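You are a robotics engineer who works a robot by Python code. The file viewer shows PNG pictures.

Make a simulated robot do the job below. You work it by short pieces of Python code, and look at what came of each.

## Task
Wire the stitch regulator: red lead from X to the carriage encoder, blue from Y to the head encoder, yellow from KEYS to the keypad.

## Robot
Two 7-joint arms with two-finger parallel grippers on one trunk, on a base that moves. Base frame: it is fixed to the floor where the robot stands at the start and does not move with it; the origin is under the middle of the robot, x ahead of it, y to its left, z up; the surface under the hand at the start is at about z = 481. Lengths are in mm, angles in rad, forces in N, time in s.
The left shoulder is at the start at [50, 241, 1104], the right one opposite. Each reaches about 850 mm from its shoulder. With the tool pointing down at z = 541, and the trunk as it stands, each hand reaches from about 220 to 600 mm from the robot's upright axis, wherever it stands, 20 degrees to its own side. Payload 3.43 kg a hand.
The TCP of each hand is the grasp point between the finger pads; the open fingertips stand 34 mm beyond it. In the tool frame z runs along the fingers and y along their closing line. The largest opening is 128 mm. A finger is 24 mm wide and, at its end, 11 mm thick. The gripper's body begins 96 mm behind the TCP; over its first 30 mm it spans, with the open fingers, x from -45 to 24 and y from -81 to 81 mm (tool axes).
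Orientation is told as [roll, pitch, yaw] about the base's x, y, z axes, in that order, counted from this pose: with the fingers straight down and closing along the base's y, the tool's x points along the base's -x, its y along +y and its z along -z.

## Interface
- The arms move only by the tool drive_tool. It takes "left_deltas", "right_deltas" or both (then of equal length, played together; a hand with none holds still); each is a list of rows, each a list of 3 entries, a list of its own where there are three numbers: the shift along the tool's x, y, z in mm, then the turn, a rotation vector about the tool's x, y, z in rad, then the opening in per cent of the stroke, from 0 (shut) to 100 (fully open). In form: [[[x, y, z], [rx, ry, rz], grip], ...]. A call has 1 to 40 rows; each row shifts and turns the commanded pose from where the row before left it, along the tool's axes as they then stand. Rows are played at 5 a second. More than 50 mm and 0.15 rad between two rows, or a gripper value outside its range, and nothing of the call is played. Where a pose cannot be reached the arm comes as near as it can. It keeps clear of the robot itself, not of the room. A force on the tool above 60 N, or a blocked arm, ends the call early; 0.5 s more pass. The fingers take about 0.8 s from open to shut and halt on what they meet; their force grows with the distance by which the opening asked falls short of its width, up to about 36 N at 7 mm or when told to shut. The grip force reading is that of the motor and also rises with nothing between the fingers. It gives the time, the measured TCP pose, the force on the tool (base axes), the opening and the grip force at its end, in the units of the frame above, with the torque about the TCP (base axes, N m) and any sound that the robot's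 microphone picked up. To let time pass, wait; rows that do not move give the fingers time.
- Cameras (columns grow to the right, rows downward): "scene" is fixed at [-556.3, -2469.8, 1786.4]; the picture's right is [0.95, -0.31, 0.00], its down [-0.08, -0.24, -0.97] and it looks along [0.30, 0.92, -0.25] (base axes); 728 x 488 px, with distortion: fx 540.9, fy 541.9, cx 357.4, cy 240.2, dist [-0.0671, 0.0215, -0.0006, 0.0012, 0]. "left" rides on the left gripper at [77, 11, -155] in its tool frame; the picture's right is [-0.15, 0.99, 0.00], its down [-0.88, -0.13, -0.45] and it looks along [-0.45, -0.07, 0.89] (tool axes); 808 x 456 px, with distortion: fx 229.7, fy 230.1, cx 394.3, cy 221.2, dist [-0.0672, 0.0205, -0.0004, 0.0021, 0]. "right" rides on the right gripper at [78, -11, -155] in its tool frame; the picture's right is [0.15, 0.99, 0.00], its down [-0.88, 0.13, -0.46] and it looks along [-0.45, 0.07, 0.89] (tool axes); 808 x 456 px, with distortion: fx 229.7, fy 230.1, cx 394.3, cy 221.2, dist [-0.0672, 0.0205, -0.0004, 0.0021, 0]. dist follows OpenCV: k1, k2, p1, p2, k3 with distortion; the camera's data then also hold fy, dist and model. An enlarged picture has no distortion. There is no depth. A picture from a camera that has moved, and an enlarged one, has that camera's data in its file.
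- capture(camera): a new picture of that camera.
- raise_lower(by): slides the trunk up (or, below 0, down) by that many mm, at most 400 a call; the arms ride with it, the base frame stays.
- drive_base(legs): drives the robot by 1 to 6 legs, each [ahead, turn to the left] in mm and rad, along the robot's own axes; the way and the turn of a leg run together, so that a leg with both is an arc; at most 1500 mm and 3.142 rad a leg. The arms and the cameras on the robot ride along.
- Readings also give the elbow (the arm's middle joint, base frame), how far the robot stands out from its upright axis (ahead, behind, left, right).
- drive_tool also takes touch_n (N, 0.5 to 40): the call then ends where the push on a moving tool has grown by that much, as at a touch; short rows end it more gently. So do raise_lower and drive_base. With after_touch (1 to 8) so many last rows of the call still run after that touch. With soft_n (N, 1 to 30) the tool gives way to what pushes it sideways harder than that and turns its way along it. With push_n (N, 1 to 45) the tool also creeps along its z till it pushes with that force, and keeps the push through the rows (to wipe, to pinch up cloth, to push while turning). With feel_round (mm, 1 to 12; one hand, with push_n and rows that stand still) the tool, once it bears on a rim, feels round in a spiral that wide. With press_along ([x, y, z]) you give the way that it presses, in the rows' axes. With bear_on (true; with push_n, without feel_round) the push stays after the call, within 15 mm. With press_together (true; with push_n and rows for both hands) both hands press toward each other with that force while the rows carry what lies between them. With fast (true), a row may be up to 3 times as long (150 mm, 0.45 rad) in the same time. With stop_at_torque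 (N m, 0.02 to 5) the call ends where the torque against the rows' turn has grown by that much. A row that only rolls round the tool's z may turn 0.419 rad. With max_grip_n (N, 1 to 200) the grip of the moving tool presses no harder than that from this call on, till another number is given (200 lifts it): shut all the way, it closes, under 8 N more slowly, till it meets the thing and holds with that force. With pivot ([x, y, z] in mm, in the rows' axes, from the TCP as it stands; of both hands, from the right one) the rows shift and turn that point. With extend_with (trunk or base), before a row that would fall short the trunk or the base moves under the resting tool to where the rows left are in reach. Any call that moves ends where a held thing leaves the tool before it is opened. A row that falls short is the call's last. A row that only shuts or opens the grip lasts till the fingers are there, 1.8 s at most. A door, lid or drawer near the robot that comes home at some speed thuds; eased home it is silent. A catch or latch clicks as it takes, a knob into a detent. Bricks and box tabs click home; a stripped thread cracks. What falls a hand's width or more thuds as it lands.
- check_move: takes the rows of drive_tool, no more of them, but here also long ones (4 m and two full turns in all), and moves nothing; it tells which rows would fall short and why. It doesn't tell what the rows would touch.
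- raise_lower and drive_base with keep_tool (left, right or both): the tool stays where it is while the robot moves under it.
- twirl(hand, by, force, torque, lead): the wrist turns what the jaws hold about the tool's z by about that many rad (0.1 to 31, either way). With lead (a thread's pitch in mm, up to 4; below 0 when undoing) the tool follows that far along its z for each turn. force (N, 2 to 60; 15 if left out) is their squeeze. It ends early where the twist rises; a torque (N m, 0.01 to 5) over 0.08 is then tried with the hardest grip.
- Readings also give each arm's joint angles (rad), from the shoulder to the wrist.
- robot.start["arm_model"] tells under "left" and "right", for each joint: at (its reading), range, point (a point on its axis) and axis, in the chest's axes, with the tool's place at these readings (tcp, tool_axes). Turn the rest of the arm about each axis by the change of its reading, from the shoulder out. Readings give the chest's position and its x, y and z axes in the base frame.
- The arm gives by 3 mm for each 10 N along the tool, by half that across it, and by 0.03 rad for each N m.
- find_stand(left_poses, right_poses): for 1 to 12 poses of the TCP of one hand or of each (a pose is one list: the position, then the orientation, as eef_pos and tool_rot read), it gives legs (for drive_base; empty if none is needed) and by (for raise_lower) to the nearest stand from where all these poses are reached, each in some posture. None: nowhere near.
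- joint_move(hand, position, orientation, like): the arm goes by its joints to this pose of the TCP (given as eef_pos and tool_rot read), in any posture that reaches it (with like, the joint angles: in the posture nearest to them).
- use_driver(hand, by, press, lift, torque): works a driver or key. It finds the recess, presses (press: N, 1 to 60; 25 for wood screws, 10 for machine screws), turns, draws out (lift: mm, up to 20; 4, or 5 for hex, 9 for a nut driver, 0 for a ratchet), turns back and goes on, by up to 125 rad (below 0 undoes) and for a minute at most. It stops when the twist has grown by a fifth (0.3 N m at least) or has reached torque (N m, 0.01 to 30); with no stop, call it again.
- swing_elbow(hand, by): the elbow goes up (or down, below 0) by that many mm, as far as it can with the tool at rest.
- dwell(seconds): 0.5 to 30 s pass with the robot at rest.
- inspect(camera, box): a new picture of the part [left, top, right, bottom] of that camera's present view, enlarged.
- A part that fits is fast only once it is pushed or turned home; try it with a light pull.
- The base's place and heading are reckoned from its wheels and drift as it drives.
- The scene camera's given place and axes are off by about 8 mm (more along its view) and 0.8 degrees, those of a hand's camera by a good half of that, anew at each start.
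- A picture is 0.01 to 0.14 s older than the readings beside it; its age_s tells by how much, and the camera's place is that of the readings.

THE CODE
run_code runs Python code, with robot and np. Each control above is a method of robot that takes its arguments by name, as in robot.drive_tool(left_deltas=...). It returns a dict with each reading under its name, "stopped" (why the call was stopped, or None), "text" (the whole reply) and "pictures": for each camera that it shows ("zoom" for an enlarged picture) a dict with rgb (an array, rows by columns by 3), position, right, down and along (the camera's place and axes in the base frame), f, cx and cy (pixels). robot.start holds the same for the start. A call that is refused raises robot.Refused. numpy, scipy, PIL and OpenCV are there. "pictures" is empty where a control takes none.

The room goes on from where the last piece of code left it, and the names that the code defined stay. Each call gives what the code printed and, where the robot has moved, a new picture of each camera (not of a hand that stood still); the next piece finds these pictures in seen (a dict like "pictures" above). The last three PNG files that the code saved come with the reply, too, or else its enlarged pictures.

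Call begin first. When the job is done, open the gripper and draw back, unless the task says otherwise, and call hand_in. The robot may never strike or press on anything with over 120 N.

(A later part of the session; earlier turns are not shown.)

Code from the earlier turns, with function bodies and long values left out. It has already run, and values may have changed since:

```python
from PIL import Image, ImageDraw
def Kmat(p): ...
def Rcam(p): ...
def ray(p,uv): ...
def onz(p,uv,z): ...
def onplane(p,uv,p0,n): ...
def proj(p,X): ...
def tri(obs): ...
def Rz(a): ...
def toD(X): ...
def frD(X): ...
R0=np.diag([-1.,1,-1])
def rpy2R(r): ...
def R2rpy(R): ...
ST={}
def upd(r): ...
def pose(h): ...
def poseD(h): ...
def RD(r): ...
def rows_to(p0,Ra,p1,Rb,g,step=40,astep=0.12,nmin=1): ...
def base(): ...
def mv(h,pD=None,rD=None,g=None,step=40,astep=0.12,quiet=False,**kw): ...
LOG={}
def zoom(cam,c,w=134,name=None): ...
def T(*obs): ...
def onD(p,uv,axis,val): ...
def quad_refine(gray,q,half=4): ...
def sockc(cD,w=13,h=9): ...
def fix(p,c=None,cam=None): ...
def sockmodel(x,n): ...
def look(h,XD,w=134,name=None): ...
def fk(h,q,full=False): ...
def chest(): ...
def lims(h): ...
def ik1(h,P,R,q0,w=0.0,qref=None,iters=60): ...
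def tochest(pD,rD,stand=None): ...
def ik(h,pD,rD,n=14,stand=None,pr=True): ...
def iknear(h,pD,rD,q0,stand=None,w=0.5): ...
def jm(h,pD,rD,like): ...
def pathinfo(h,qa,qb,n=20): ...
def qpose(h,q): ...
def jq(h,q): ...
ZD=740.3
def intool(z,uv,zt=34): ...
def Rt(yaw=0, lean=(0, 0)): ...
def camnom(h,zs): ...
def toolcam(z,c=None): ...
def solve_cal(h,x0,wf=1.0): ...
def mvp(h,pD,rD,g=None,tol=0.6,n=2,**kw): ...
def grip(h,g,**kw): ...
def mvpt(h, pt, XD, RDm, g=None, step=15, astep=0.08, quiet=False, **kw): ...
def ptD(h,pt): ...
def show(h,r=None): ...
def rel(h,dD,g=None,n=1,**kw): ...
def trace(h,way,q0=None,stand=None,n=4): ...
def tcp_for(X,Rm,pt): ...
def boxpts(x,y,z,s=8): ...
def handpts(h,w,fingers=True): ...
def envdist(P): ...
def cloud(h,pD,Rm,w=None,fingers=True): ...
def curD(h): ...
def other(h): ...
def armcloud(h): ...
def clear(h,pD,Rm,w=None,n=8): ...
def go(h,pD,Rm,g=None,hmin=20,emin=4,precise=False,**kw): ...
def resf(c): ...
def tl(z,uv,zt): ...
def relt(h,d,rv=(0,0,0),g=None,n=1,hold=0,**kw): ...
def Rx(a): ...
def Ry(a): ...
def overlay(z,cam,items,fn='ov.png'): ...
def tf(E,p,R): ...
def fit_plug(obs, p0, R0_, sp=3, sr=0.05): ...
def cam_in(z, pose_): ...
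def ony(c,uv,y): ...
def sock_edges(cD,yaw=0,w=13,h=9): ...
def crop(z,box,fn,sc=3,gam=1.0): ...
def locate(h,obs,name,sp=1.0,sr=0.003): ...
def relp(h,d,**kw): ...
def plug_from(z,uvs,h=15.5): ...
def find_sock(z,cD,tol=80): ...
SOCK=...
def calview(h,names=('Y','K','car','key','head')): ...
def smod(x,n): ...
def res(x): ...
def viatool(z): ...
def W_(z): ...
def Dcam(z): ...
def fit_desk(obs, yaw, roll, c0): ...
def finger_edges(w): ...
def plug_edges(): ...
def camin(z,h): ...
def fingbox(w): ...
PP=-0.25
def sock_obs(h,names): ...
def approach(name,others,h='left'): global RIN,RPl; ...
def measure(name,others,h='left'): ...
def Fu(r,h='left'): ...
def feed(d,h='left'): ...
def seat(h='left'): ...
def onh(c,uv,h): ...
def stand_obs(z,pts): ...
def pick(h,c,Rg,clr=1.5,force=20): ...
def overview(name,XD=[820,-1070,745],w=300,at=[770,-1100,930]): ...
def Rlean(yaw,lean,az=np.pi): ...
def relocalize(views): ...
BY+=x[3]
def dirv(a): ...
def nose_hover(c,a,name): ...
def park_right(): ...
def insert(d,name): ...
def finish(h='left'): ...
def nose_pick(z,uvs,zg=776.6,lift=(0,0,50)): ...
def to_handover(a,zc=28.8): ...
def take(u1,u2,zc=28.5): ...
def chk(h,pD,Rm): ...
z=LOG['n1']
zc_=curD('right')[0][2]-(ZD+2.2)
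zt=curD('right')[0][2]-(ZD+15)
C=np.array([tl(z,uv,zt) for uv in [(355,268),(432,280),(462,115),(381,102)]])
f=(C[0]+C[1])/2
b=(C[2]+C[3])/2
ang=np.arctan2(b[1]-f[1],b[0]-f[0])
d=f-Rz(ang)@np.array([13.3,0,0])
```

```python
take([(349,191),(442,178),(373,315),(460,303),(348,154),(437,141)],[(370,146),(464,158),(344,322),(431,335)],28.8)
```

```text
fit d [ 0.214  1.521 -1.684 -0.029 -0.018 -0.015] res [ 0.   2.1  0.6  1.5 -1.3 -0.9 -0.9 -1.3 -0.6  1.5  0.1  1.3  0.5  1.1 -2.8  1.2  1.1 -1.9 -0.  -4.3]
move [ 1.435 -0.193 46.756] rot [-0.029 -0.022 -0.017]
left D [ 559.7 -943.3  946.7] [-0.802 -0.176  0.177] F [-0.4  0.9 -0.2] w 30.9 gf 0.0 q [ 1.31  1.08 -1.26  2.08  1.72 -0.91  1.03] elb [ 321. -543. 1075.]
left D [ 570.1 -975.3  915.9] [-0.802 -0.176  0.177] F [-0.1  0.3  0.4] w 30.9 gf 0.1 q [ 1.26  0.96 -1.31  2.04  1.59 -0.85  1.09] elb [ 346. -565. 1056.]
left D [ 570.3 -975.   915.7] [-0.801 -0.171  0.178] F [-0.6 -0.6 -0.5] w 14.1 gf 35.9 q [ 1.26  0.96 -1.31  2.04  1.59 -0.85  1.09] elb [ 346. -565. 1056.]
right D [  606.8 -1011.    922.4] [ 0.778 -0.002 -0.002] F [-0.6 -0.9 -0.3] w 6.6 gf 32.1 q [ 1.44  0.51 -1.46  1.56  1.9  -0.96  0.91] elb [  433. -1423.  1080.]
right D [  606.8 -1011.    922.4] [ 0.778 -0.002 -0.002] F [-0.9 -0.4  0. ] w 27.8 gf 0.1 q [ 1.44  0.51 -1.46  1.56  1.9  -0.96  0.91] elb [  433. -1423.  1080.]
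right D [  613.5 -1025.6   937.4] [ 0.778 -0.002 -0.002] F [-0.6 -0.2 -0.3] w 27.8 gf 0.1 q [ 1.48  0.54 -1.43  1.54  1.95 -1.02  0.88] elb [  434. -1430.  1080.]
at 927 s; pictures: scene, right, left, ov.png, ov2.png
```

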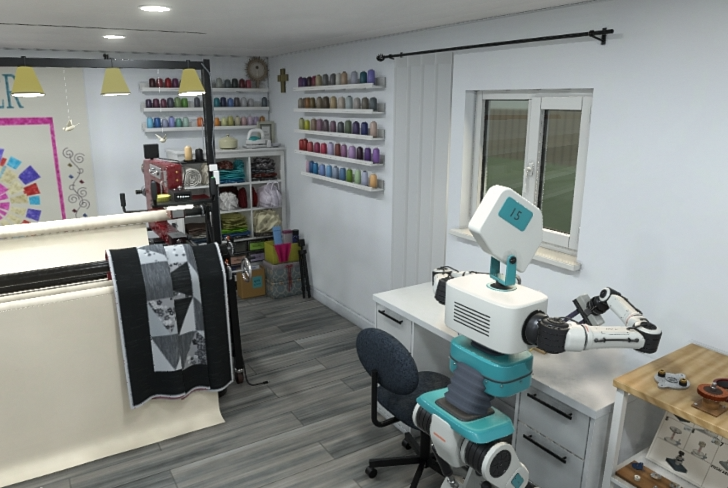

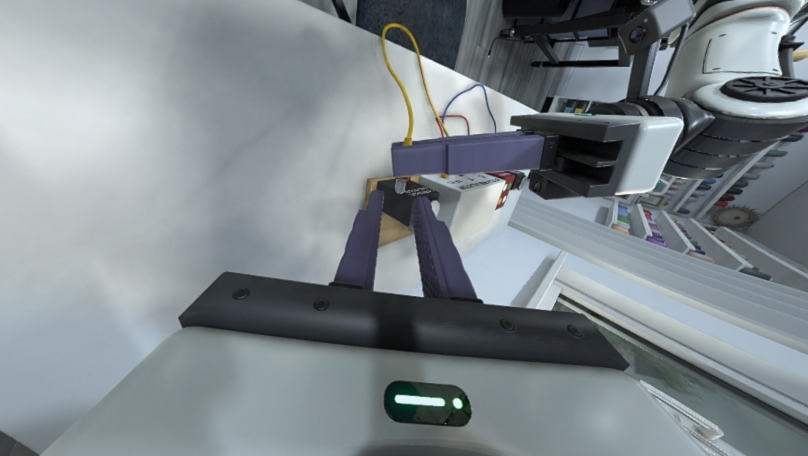

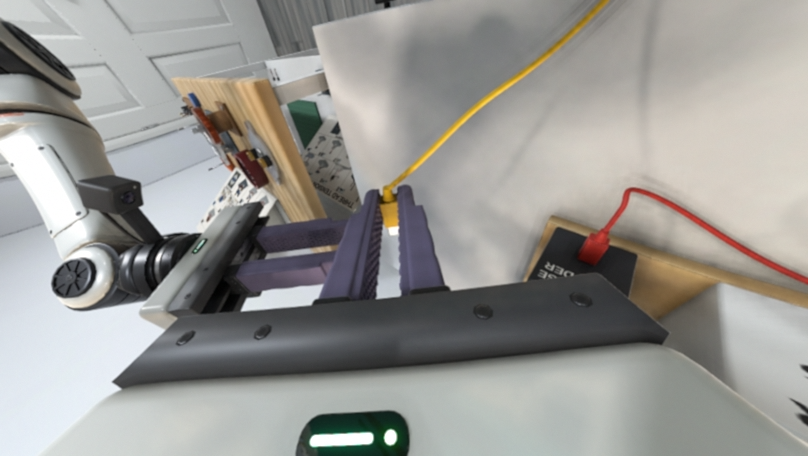

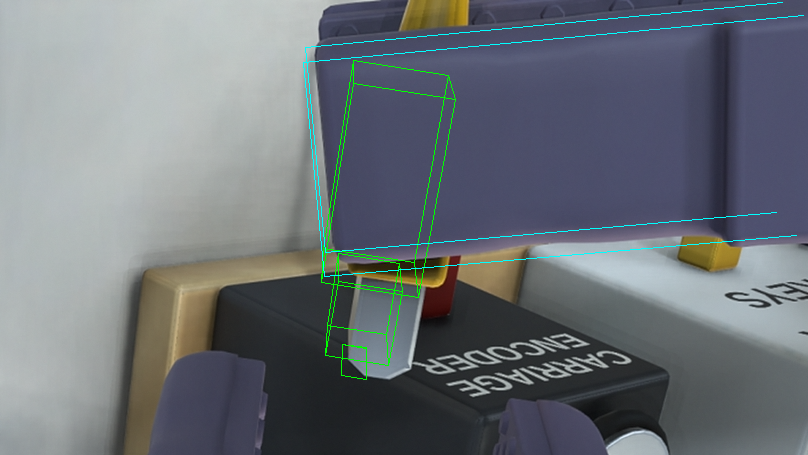

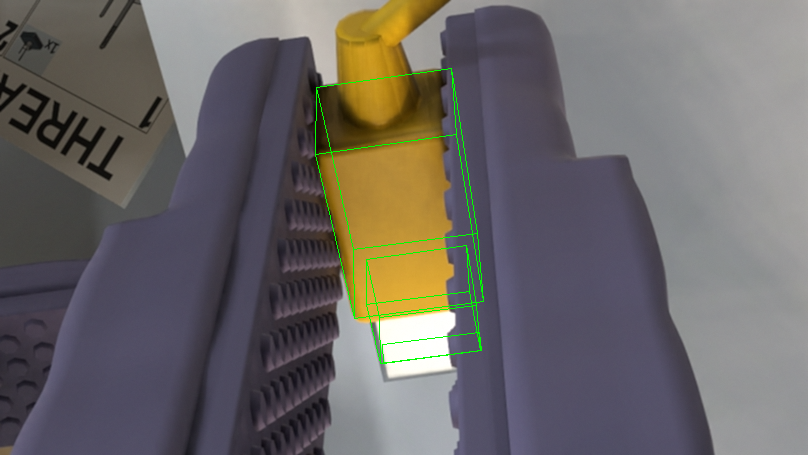

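```python
PF=np.array([-17.0,0.2,27.1])
park_right(); RIN=Rz(BY)@Ry(PP)@R0
r=go('left',tcp_for(np.array([590,-850,900.]),RIN,PF),RIN,step=15,astep=0.08,touch_n=3)
assert not r['stopped']
r=go('left',tcp_for(np.array([595,-600,900.]),RIN,PF),RIN,step=15,touch_n=3)
assert not r['stopped']
r=go('left',tcp_for(np.array([620,-515,835.]),RIN,PF),RIN,step=12,touch_n=3)
look('right',[600,-560,790],134,'kr')
look('left',SOCK['key'],134,'kl')
```

```text
right D [  624.3 -1062.7   972.8] [ 0.778 -0.002 -0.002] F [ 0.1  0.2 -0.1] w 27.8 gf 0.0 q [ 1.52  0.6  -1.37  1.52  2.01 -1.13  0.84] elb [  425. -1449.  1096.]
left D [ 565.6 -850.5  922.1] [-0.002 -0.256 -0.003] F [-0.5  0.4 -0.1] w 14.1 gf 35.9 q [ 1.59  0.88 -1.44  2.05  1.41 -1.59  1.16] elb [ 374. -585. 1111.]
left D [ 571.7 -601.6  922.5] [-0.001 -0.249  0.004] F [0.2 0.3 0.7] w 14.1 gf 35.4 q [ 1.49  1.4  -1.34  1.8   1.5  -1.49  0.4 ] elb [ 231. -507. 1106.]
left D [ 595.5 -513.6  858.2] [ 0.006 -0.251 -0.002] F [-0.4  0.1 -0.3] w 14.1 gf 36.2 q [ 1.34  1.38 -1.37  1.48  1.5  -1.29  0.1 ] elb [ 237. -508. 1097.]
at 950 s; pictures: scene, right, left, 1096_zoom.png, 1098_zoom.png
```

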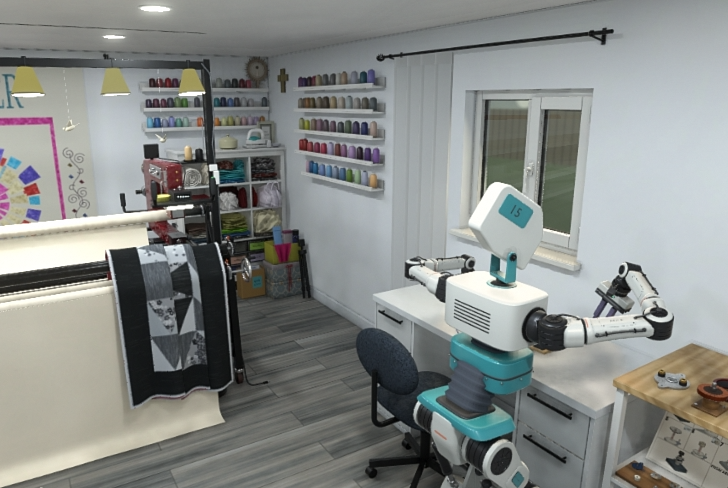

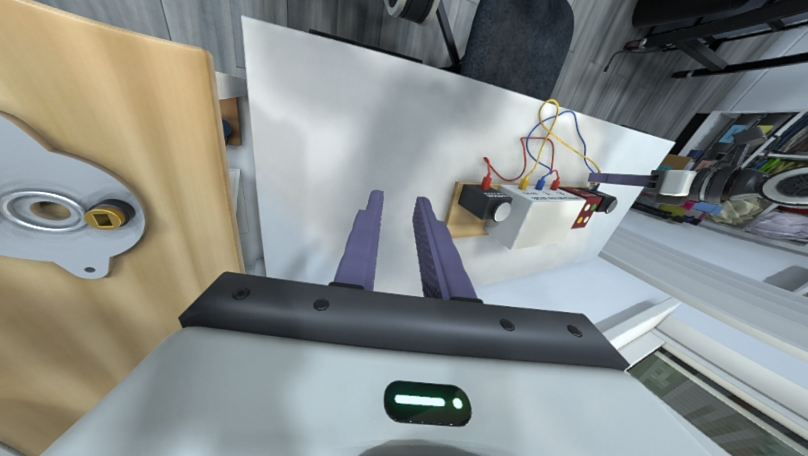

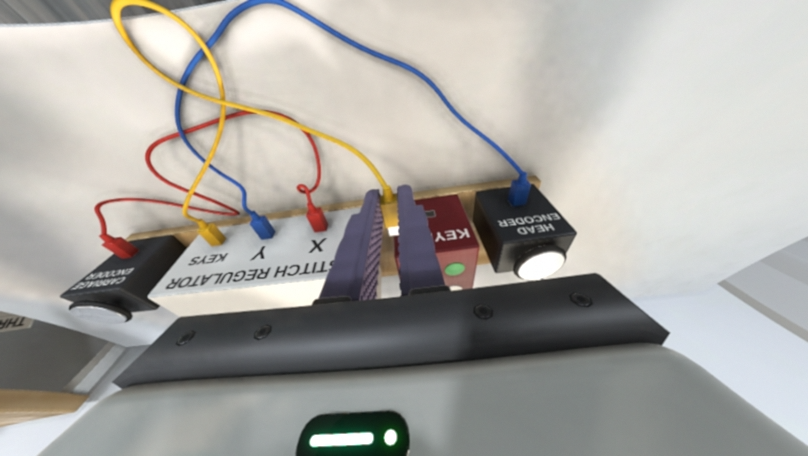

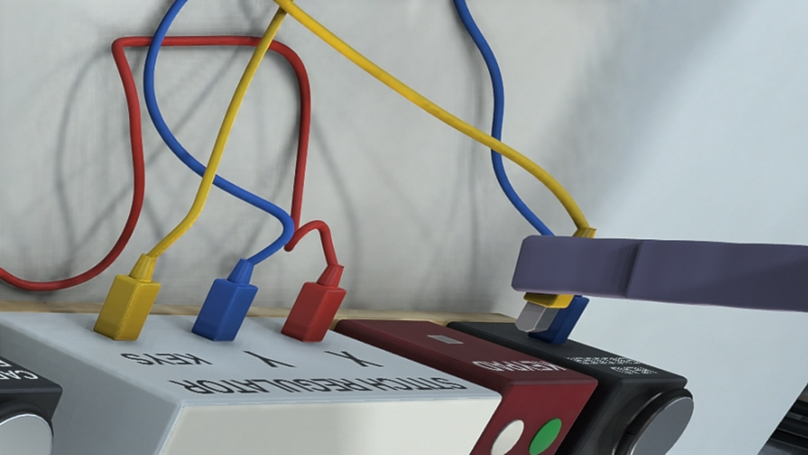

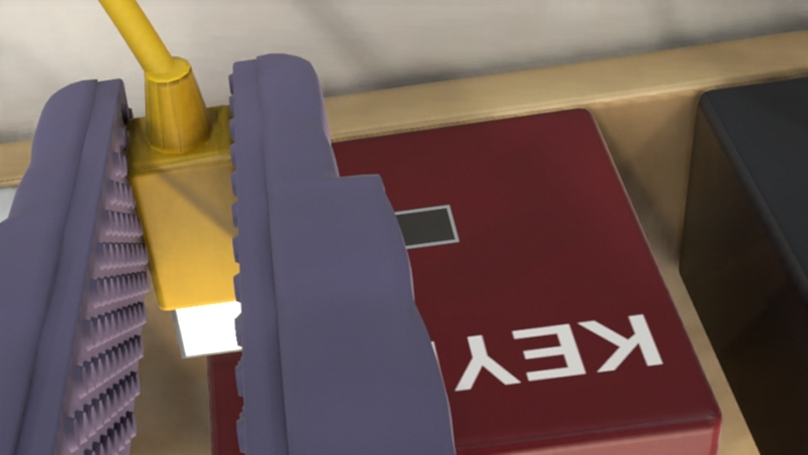

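```python
r=go('left',tcp_for(np.array([625,-479,800.]),RIN,PF),RIN,step=6,touch_n=3)
assert not r['stopped']
RPl=(Ry(PP)@R0).T
r=go('left',tcp_for(SOCK['key']-[24.5,0,0],RIN,PF),RIN,step=8,precise=True)
p,R=curD('left'); St=R.T@(SOCK['key']+[0.217,0.158,0.432]-p); d=RPl.T@(St-PF); print(d)
z=zoom('left',(393,240),90,'ins'); c=toolcam(z)
V=[St+R.T@Rz(BY)@np.array([0,a*6.5,b*4.5]) for a,b in[(1,1),(-1,1),(-1,-1),(1,-1)]]
overlay(z,c,[([(V[i],V[(i+1)%4]) for i in range(4)],'lime'),(tf(plug_edges()[12:],PF,RPl),'blue')])
```

```text
left D [ 602.4 -480.6  821.1] [ 0.006 -0.251 -0.002] F [ 0.1 -0.2 -0.2] w 14.1 gf 36.6 q [ 1.26  1.34 -1.38  1.31  1.54 -1.2  -0.03] elb [ 247. -512. 1088.]
left D [ 605.  -479.4  812.5] [-0.003 -0.244  0.   ] F [ 0.1 -0.3 -0.6] w 14.1 gf 35.7 q [ 1.16  1.32 -1.26  1.28  1.52 -1.21 -0.05] elb [ 251. -512. 1080.]
[26.265  0.295 -0.072]
at 956 s; pictures: scene, left, ov.png
```

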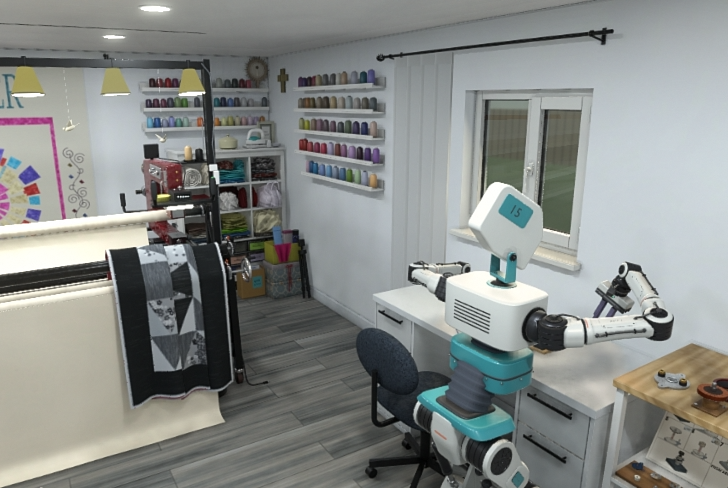

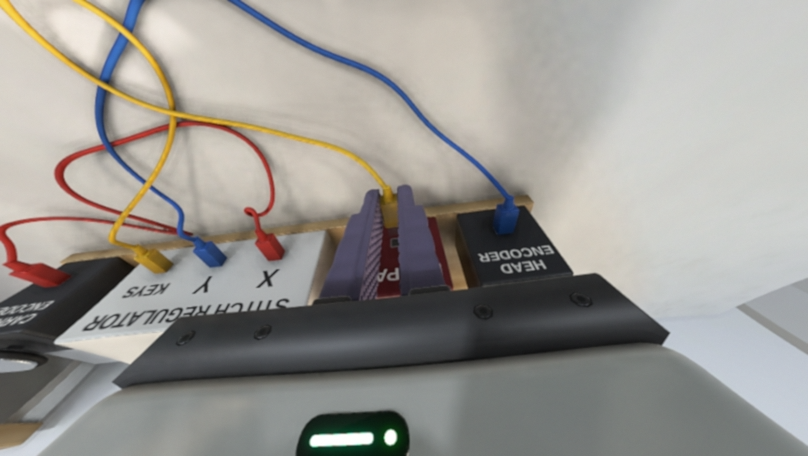

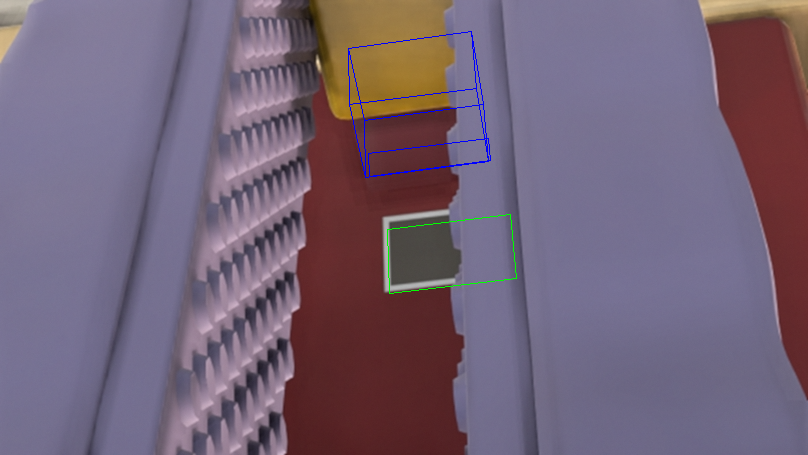

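```python
d[2]-=0.5; d[0]-=0.4
ok=insert(d,'key'); print(ok)
```

```text
left D [ 614.1 -478.8  811.8] [-0.003 -0.244  0.   ] F [-0.2 -0.4  0.1] w 14.1 gf 36.4 q [ 1.17  1.28 -1.26  1.23  1.51 -1.22 -0.06] elb [ 260. -517. 1078.]
   front [ 637.131 -478.653  789.609] mean F [ 0.183 -0.532  0.29 ]
left D [ 624.6 -477.5  812.6] [-0.004 -0.239  0.   ] F [-2.2 -0.1  0. ] w 14.1 gf 35.7 q [ 1.18  1.24 -1.26  1.18  1.5  -1.23 -0.08] elb [ 272. -521. 1072.]
   front [ 647.579 -477.37   790.294] mean F None
depth 5.9526012990912704
left D [ 624.6 -479.1  812.4] [-0.004 -0.239  0.   ] F [-4.7  0.4  0.4] w 14.1 gf 36.5 q [ 1.18  1.24 -1.26  1.17  1.5  -1.24 -0.08] elb [ 271. -521. 1074.]
   front [ 647.568 -479.019  790.094] mean F [-4.901 -0.267  0.7  ]
left D [ 625.7 -478.6  811.8] [-0.004 -0.239  0.   ] F [-7.6 -1.2  3. ] w 14.1 gf 35.9 q [ 1.18  1.23 -1.25  1.16  1.5  -1.24 -0.09] elb [ 278. -520. 1072.]
   front [ 648.639 -478.468  789.494] mean F [-7.736 -1.252  2.84 ]
left D [ 627.  -479.8  811.7] [-0.005 -0.236  0.001] F [-8.9 -1.6  2.5] w 14.1 gf 35.9 q [ 1.19  1.23 -1.25  1.16  1.5  -1.24 -0.09] elb [ 274. -521. 1072.]
   front [ 649.897 -479.743  789.325] mean F [-9.378 -0.892  3.09 ]
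left D [ 629.2 -479.   812.7] [-0.005 -0.237  0.001] F [-7.7 -1.1  2.8] w 14.1 gf 35.4 q [ 1.19  1.22 -1.25  1.14  1.5  -1.24 -0.09] elb [ 280. -524. 1070.]
   > heard: snap
   front [ 652.108 -478.86   790.348] mean F [-8.248 -0.914  2.65 ]
True
at 966 s; pictures: scene, left, 1110_zoom.png, 1115_zoom.png
```

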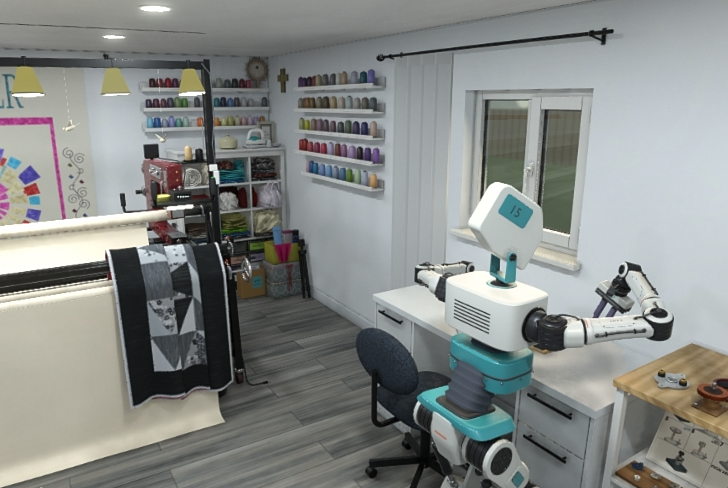

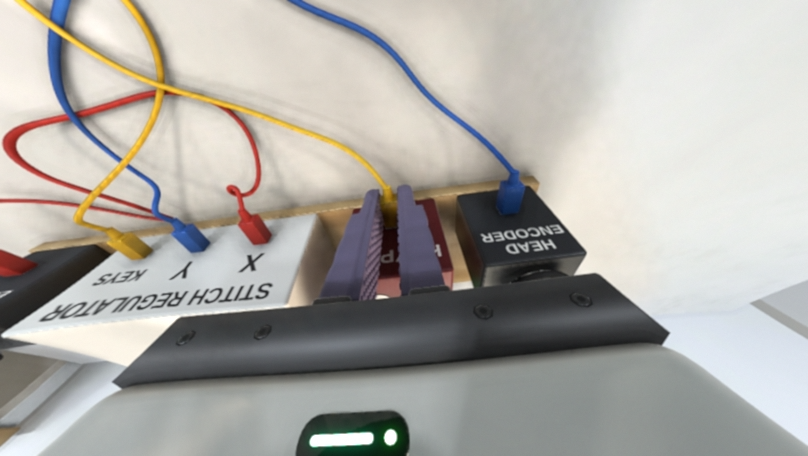

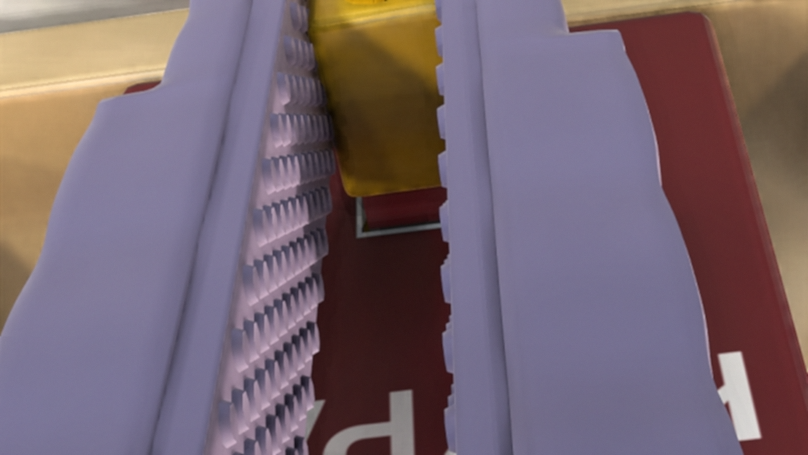

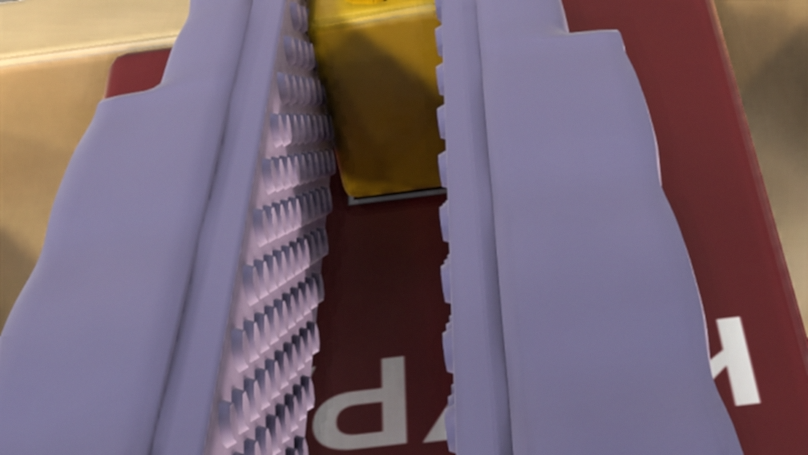

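```python
finish()
r=go('left',[580,-540,940],Ry(-0.25)@R0,g=24,step=20)
look('left',SOCK['key'],134,'hd')
```

```text
+1.2 [ 652.  -479.2  789.3] [-8.2 -0.9  2.8] []
  +1.2 [ 652.3 -479.1  789.3] [-9.5 -0.9  3.2] []
  +1.2 [ 652.4 -479.1  789.4] [-12.6  -1.3   3.6] []
  -4.5 [ 652.4 -479.2  789.3] [-4.9 -0.   2.2] []
  -0.9 [ 652.3 -479.   789.2] [-1.   0.2  1.8] []
  -0.9 [ 652.3 -479.1  789.2] [ 1.3 -0.   0.5] []
  -0.9 [ 652.4 -479.1  789.3] [4.  1.  0.2] []
  +1.9 [ 652.3 -479.   789.2] [0.8 0.2 0.2] []
left D [ 629.2 -479.1  811.4] [-0.004 -0.243  0.002] F [-0.6  0.6  0.3] w 27.7 gf 0.0 q [ 1.18  1.22 -1.25  1.15  1.5  -1.24 -0.09] elb [ 277. -524. 1070.]
left D [ 615.6 -479.   870.1] [-0.002 -0.245  0.002] F [ 0.8 -0.  -0.2] w 27.7 gf 0.1 q [ 1.21  1.29 -1.12  1.26  1.46 -1.39 -0.06] elb [ 260. -514. 1081.]
left D [ 579.9 -539.9  938.8] [ 0.002 -0.25   0.   ] F [-0.1  0.8 -0.1] w 31.0 gf 0.0 q [ 1.2   1.39 -0.96  1.6   1.46 -1.58  0.18] elb [ 231. -505. 1095.]
at 977 s; pictures: scene, left, 1124_zoom.png, 1130_zoom.png
```

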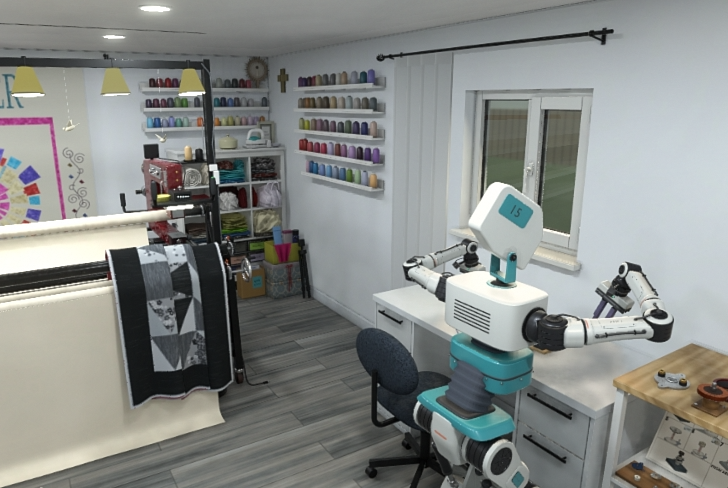

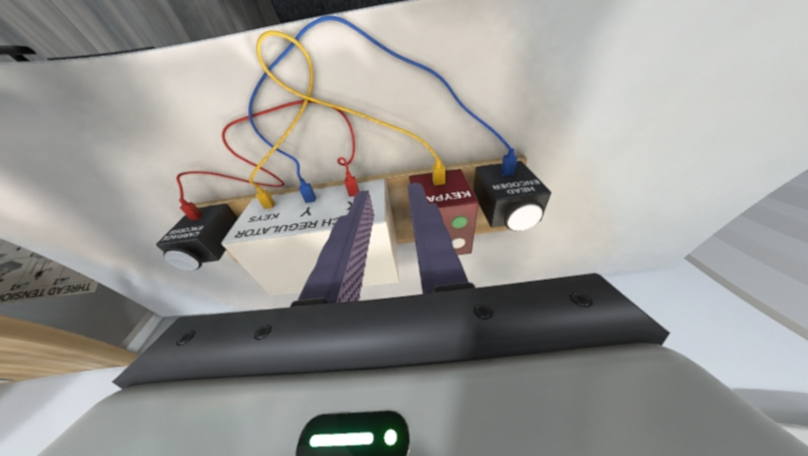

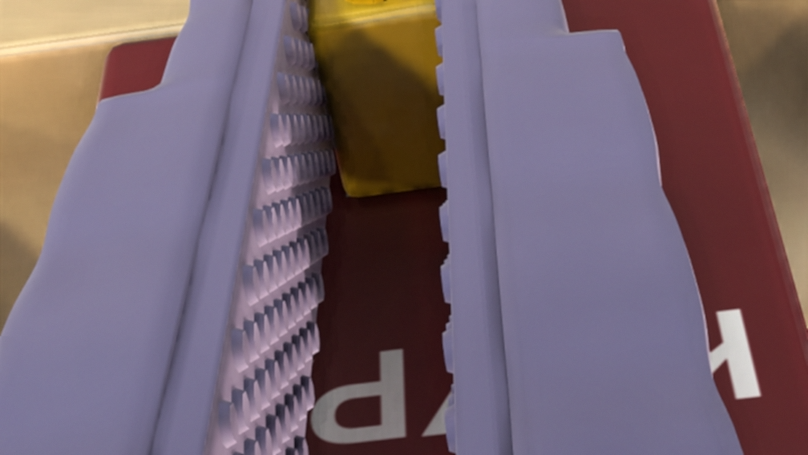

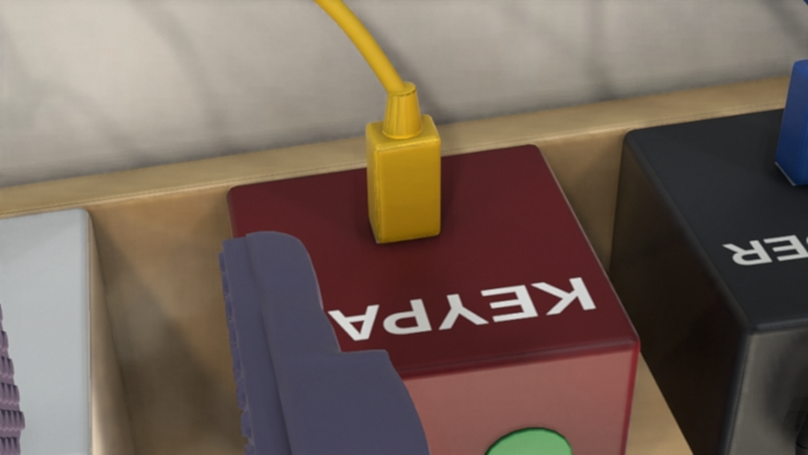

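```python
go('left',[640,-640,1000],Ry(-0.05)@R0,g=100,step=20)
ims=[]
for n in ['car','K','Y','X','key','head']:
    z=look('left',SOCK[n]-[10,0,0],76,'f'+n)
    im=Image.fromarray(z['rgb']).convert('RGB').resize((538,304)); ImageDraw.Draw(im).text((5,5),n,fill='magenta'); ims.append(np.array(im))
Image.fromarray(np.vstack([np.hstack(ims[:3]),np.hstack(ims[3:])])).save('final.png')
```

```text
left D [ 638.8 -639.8 1001.8] [ 0.001 -0.051  0.002] F [ 0.3 -0.7 -0.4] w 127.7 gf 0.0 q [ 1.49  0.93 -1.06  1.3   1.38 -1.94  0.32] elb [ 358. -569. 1124.]
at 980 s; pictures: scene, left, final.png
```

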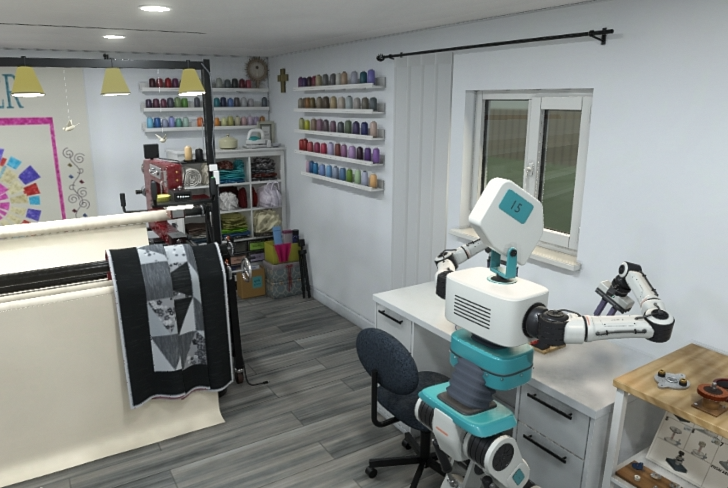

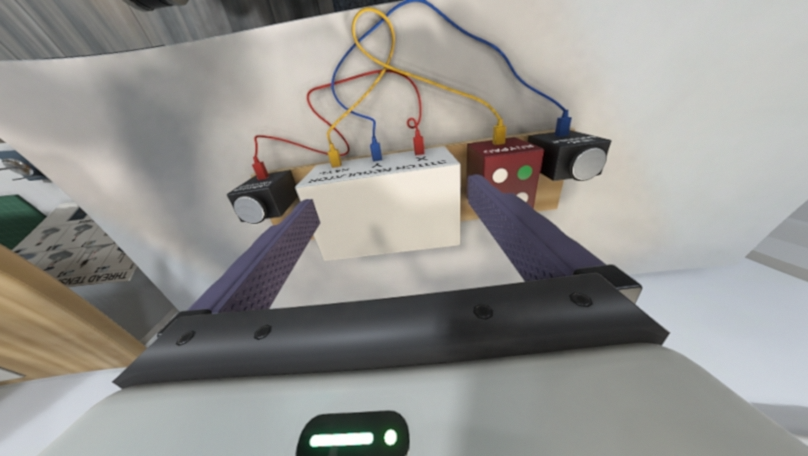

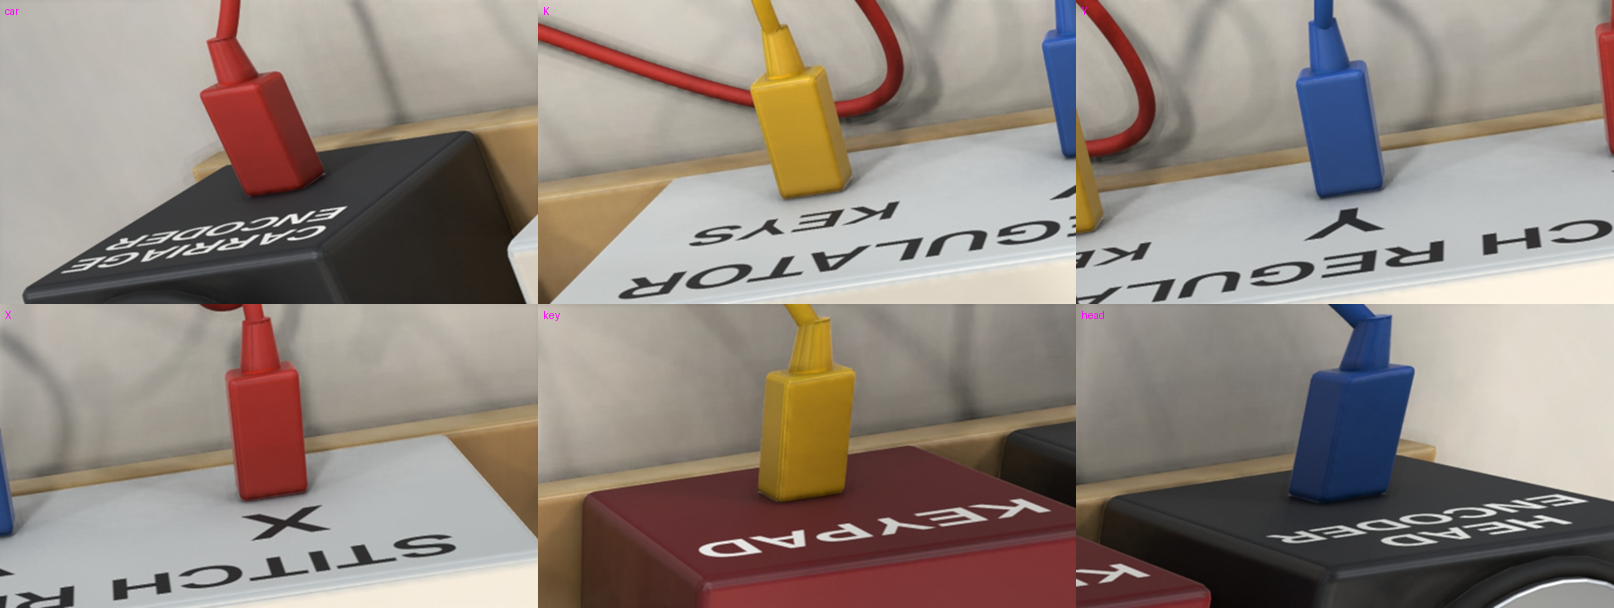

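```python
go('left',[520,-720,1020],Ry(-0.25)@R0,g=100,step=20)
go('right',[540,-1190,1020],Rx(0.2)@R0,g=100,step=20)
r=upd(robot.dwell(seconds=3)); print([l for l in r['text'].split('\n') if 'heard' in l])
look('left',[620,-630,790],420,'end')
```

```text
left D [ 520.3 -720.4 1019.8] [ 0.002 -0.25  -0.002] F [ 0.2 -0.3  0.1] w 127.7 gf 0.0 q [ 1.38  1.22 -0.91  2.1   1.57 -1.86  0.83] elb [ 282. -522. 1114.]
right D [  539.8 -1188.8  1021. ] [0.196 0.006 0.009] F [ 0.5 -1.  -0.1] w 128.2 gf 0.0 q [ 1.68  0.73 -1.3   1.82  1.83 -1.7   1.13] elb [  400. -1483.  1158.]
[]
at 986 s; pictures: scene, right, left, 1150_zoom.png
```

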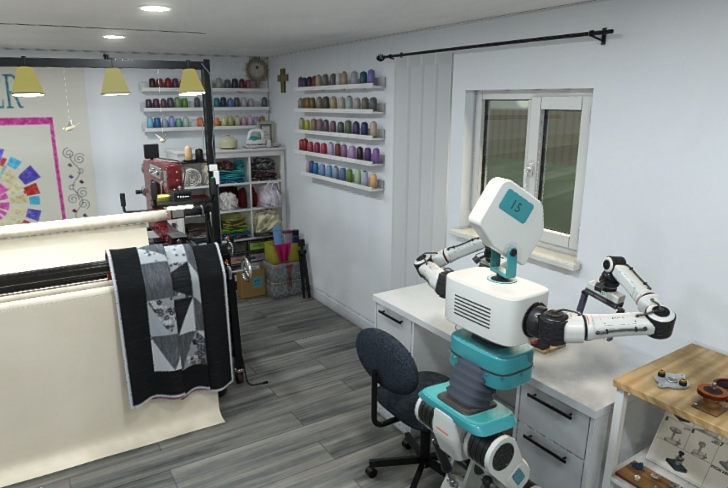

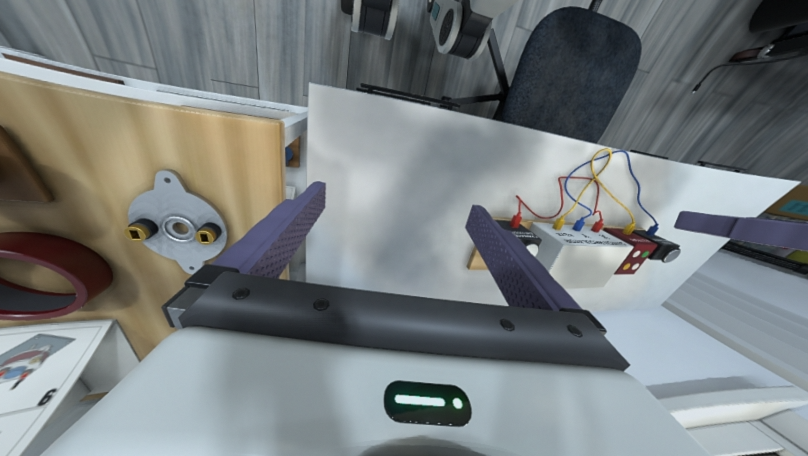

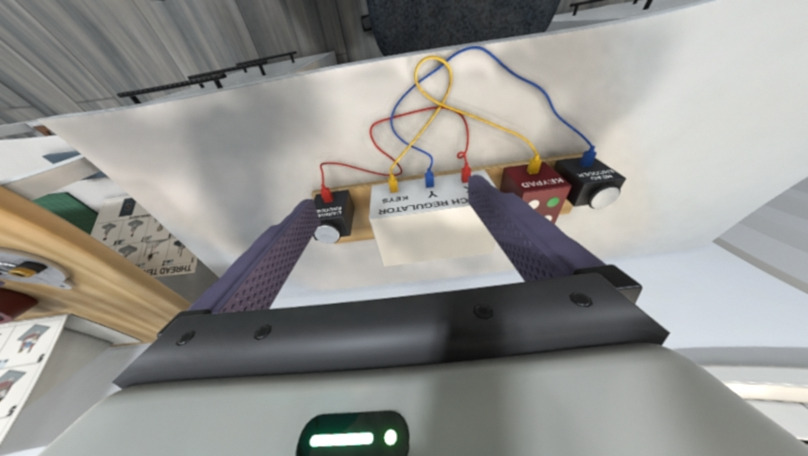

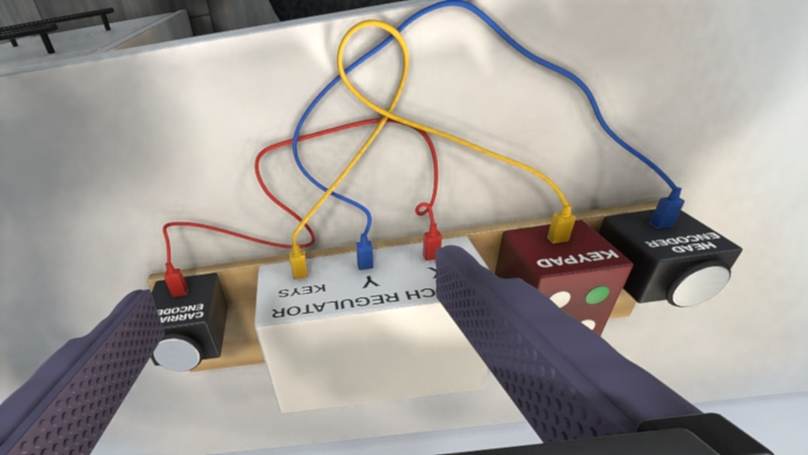

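Request:
hand_in()

```text
Handed in.
```

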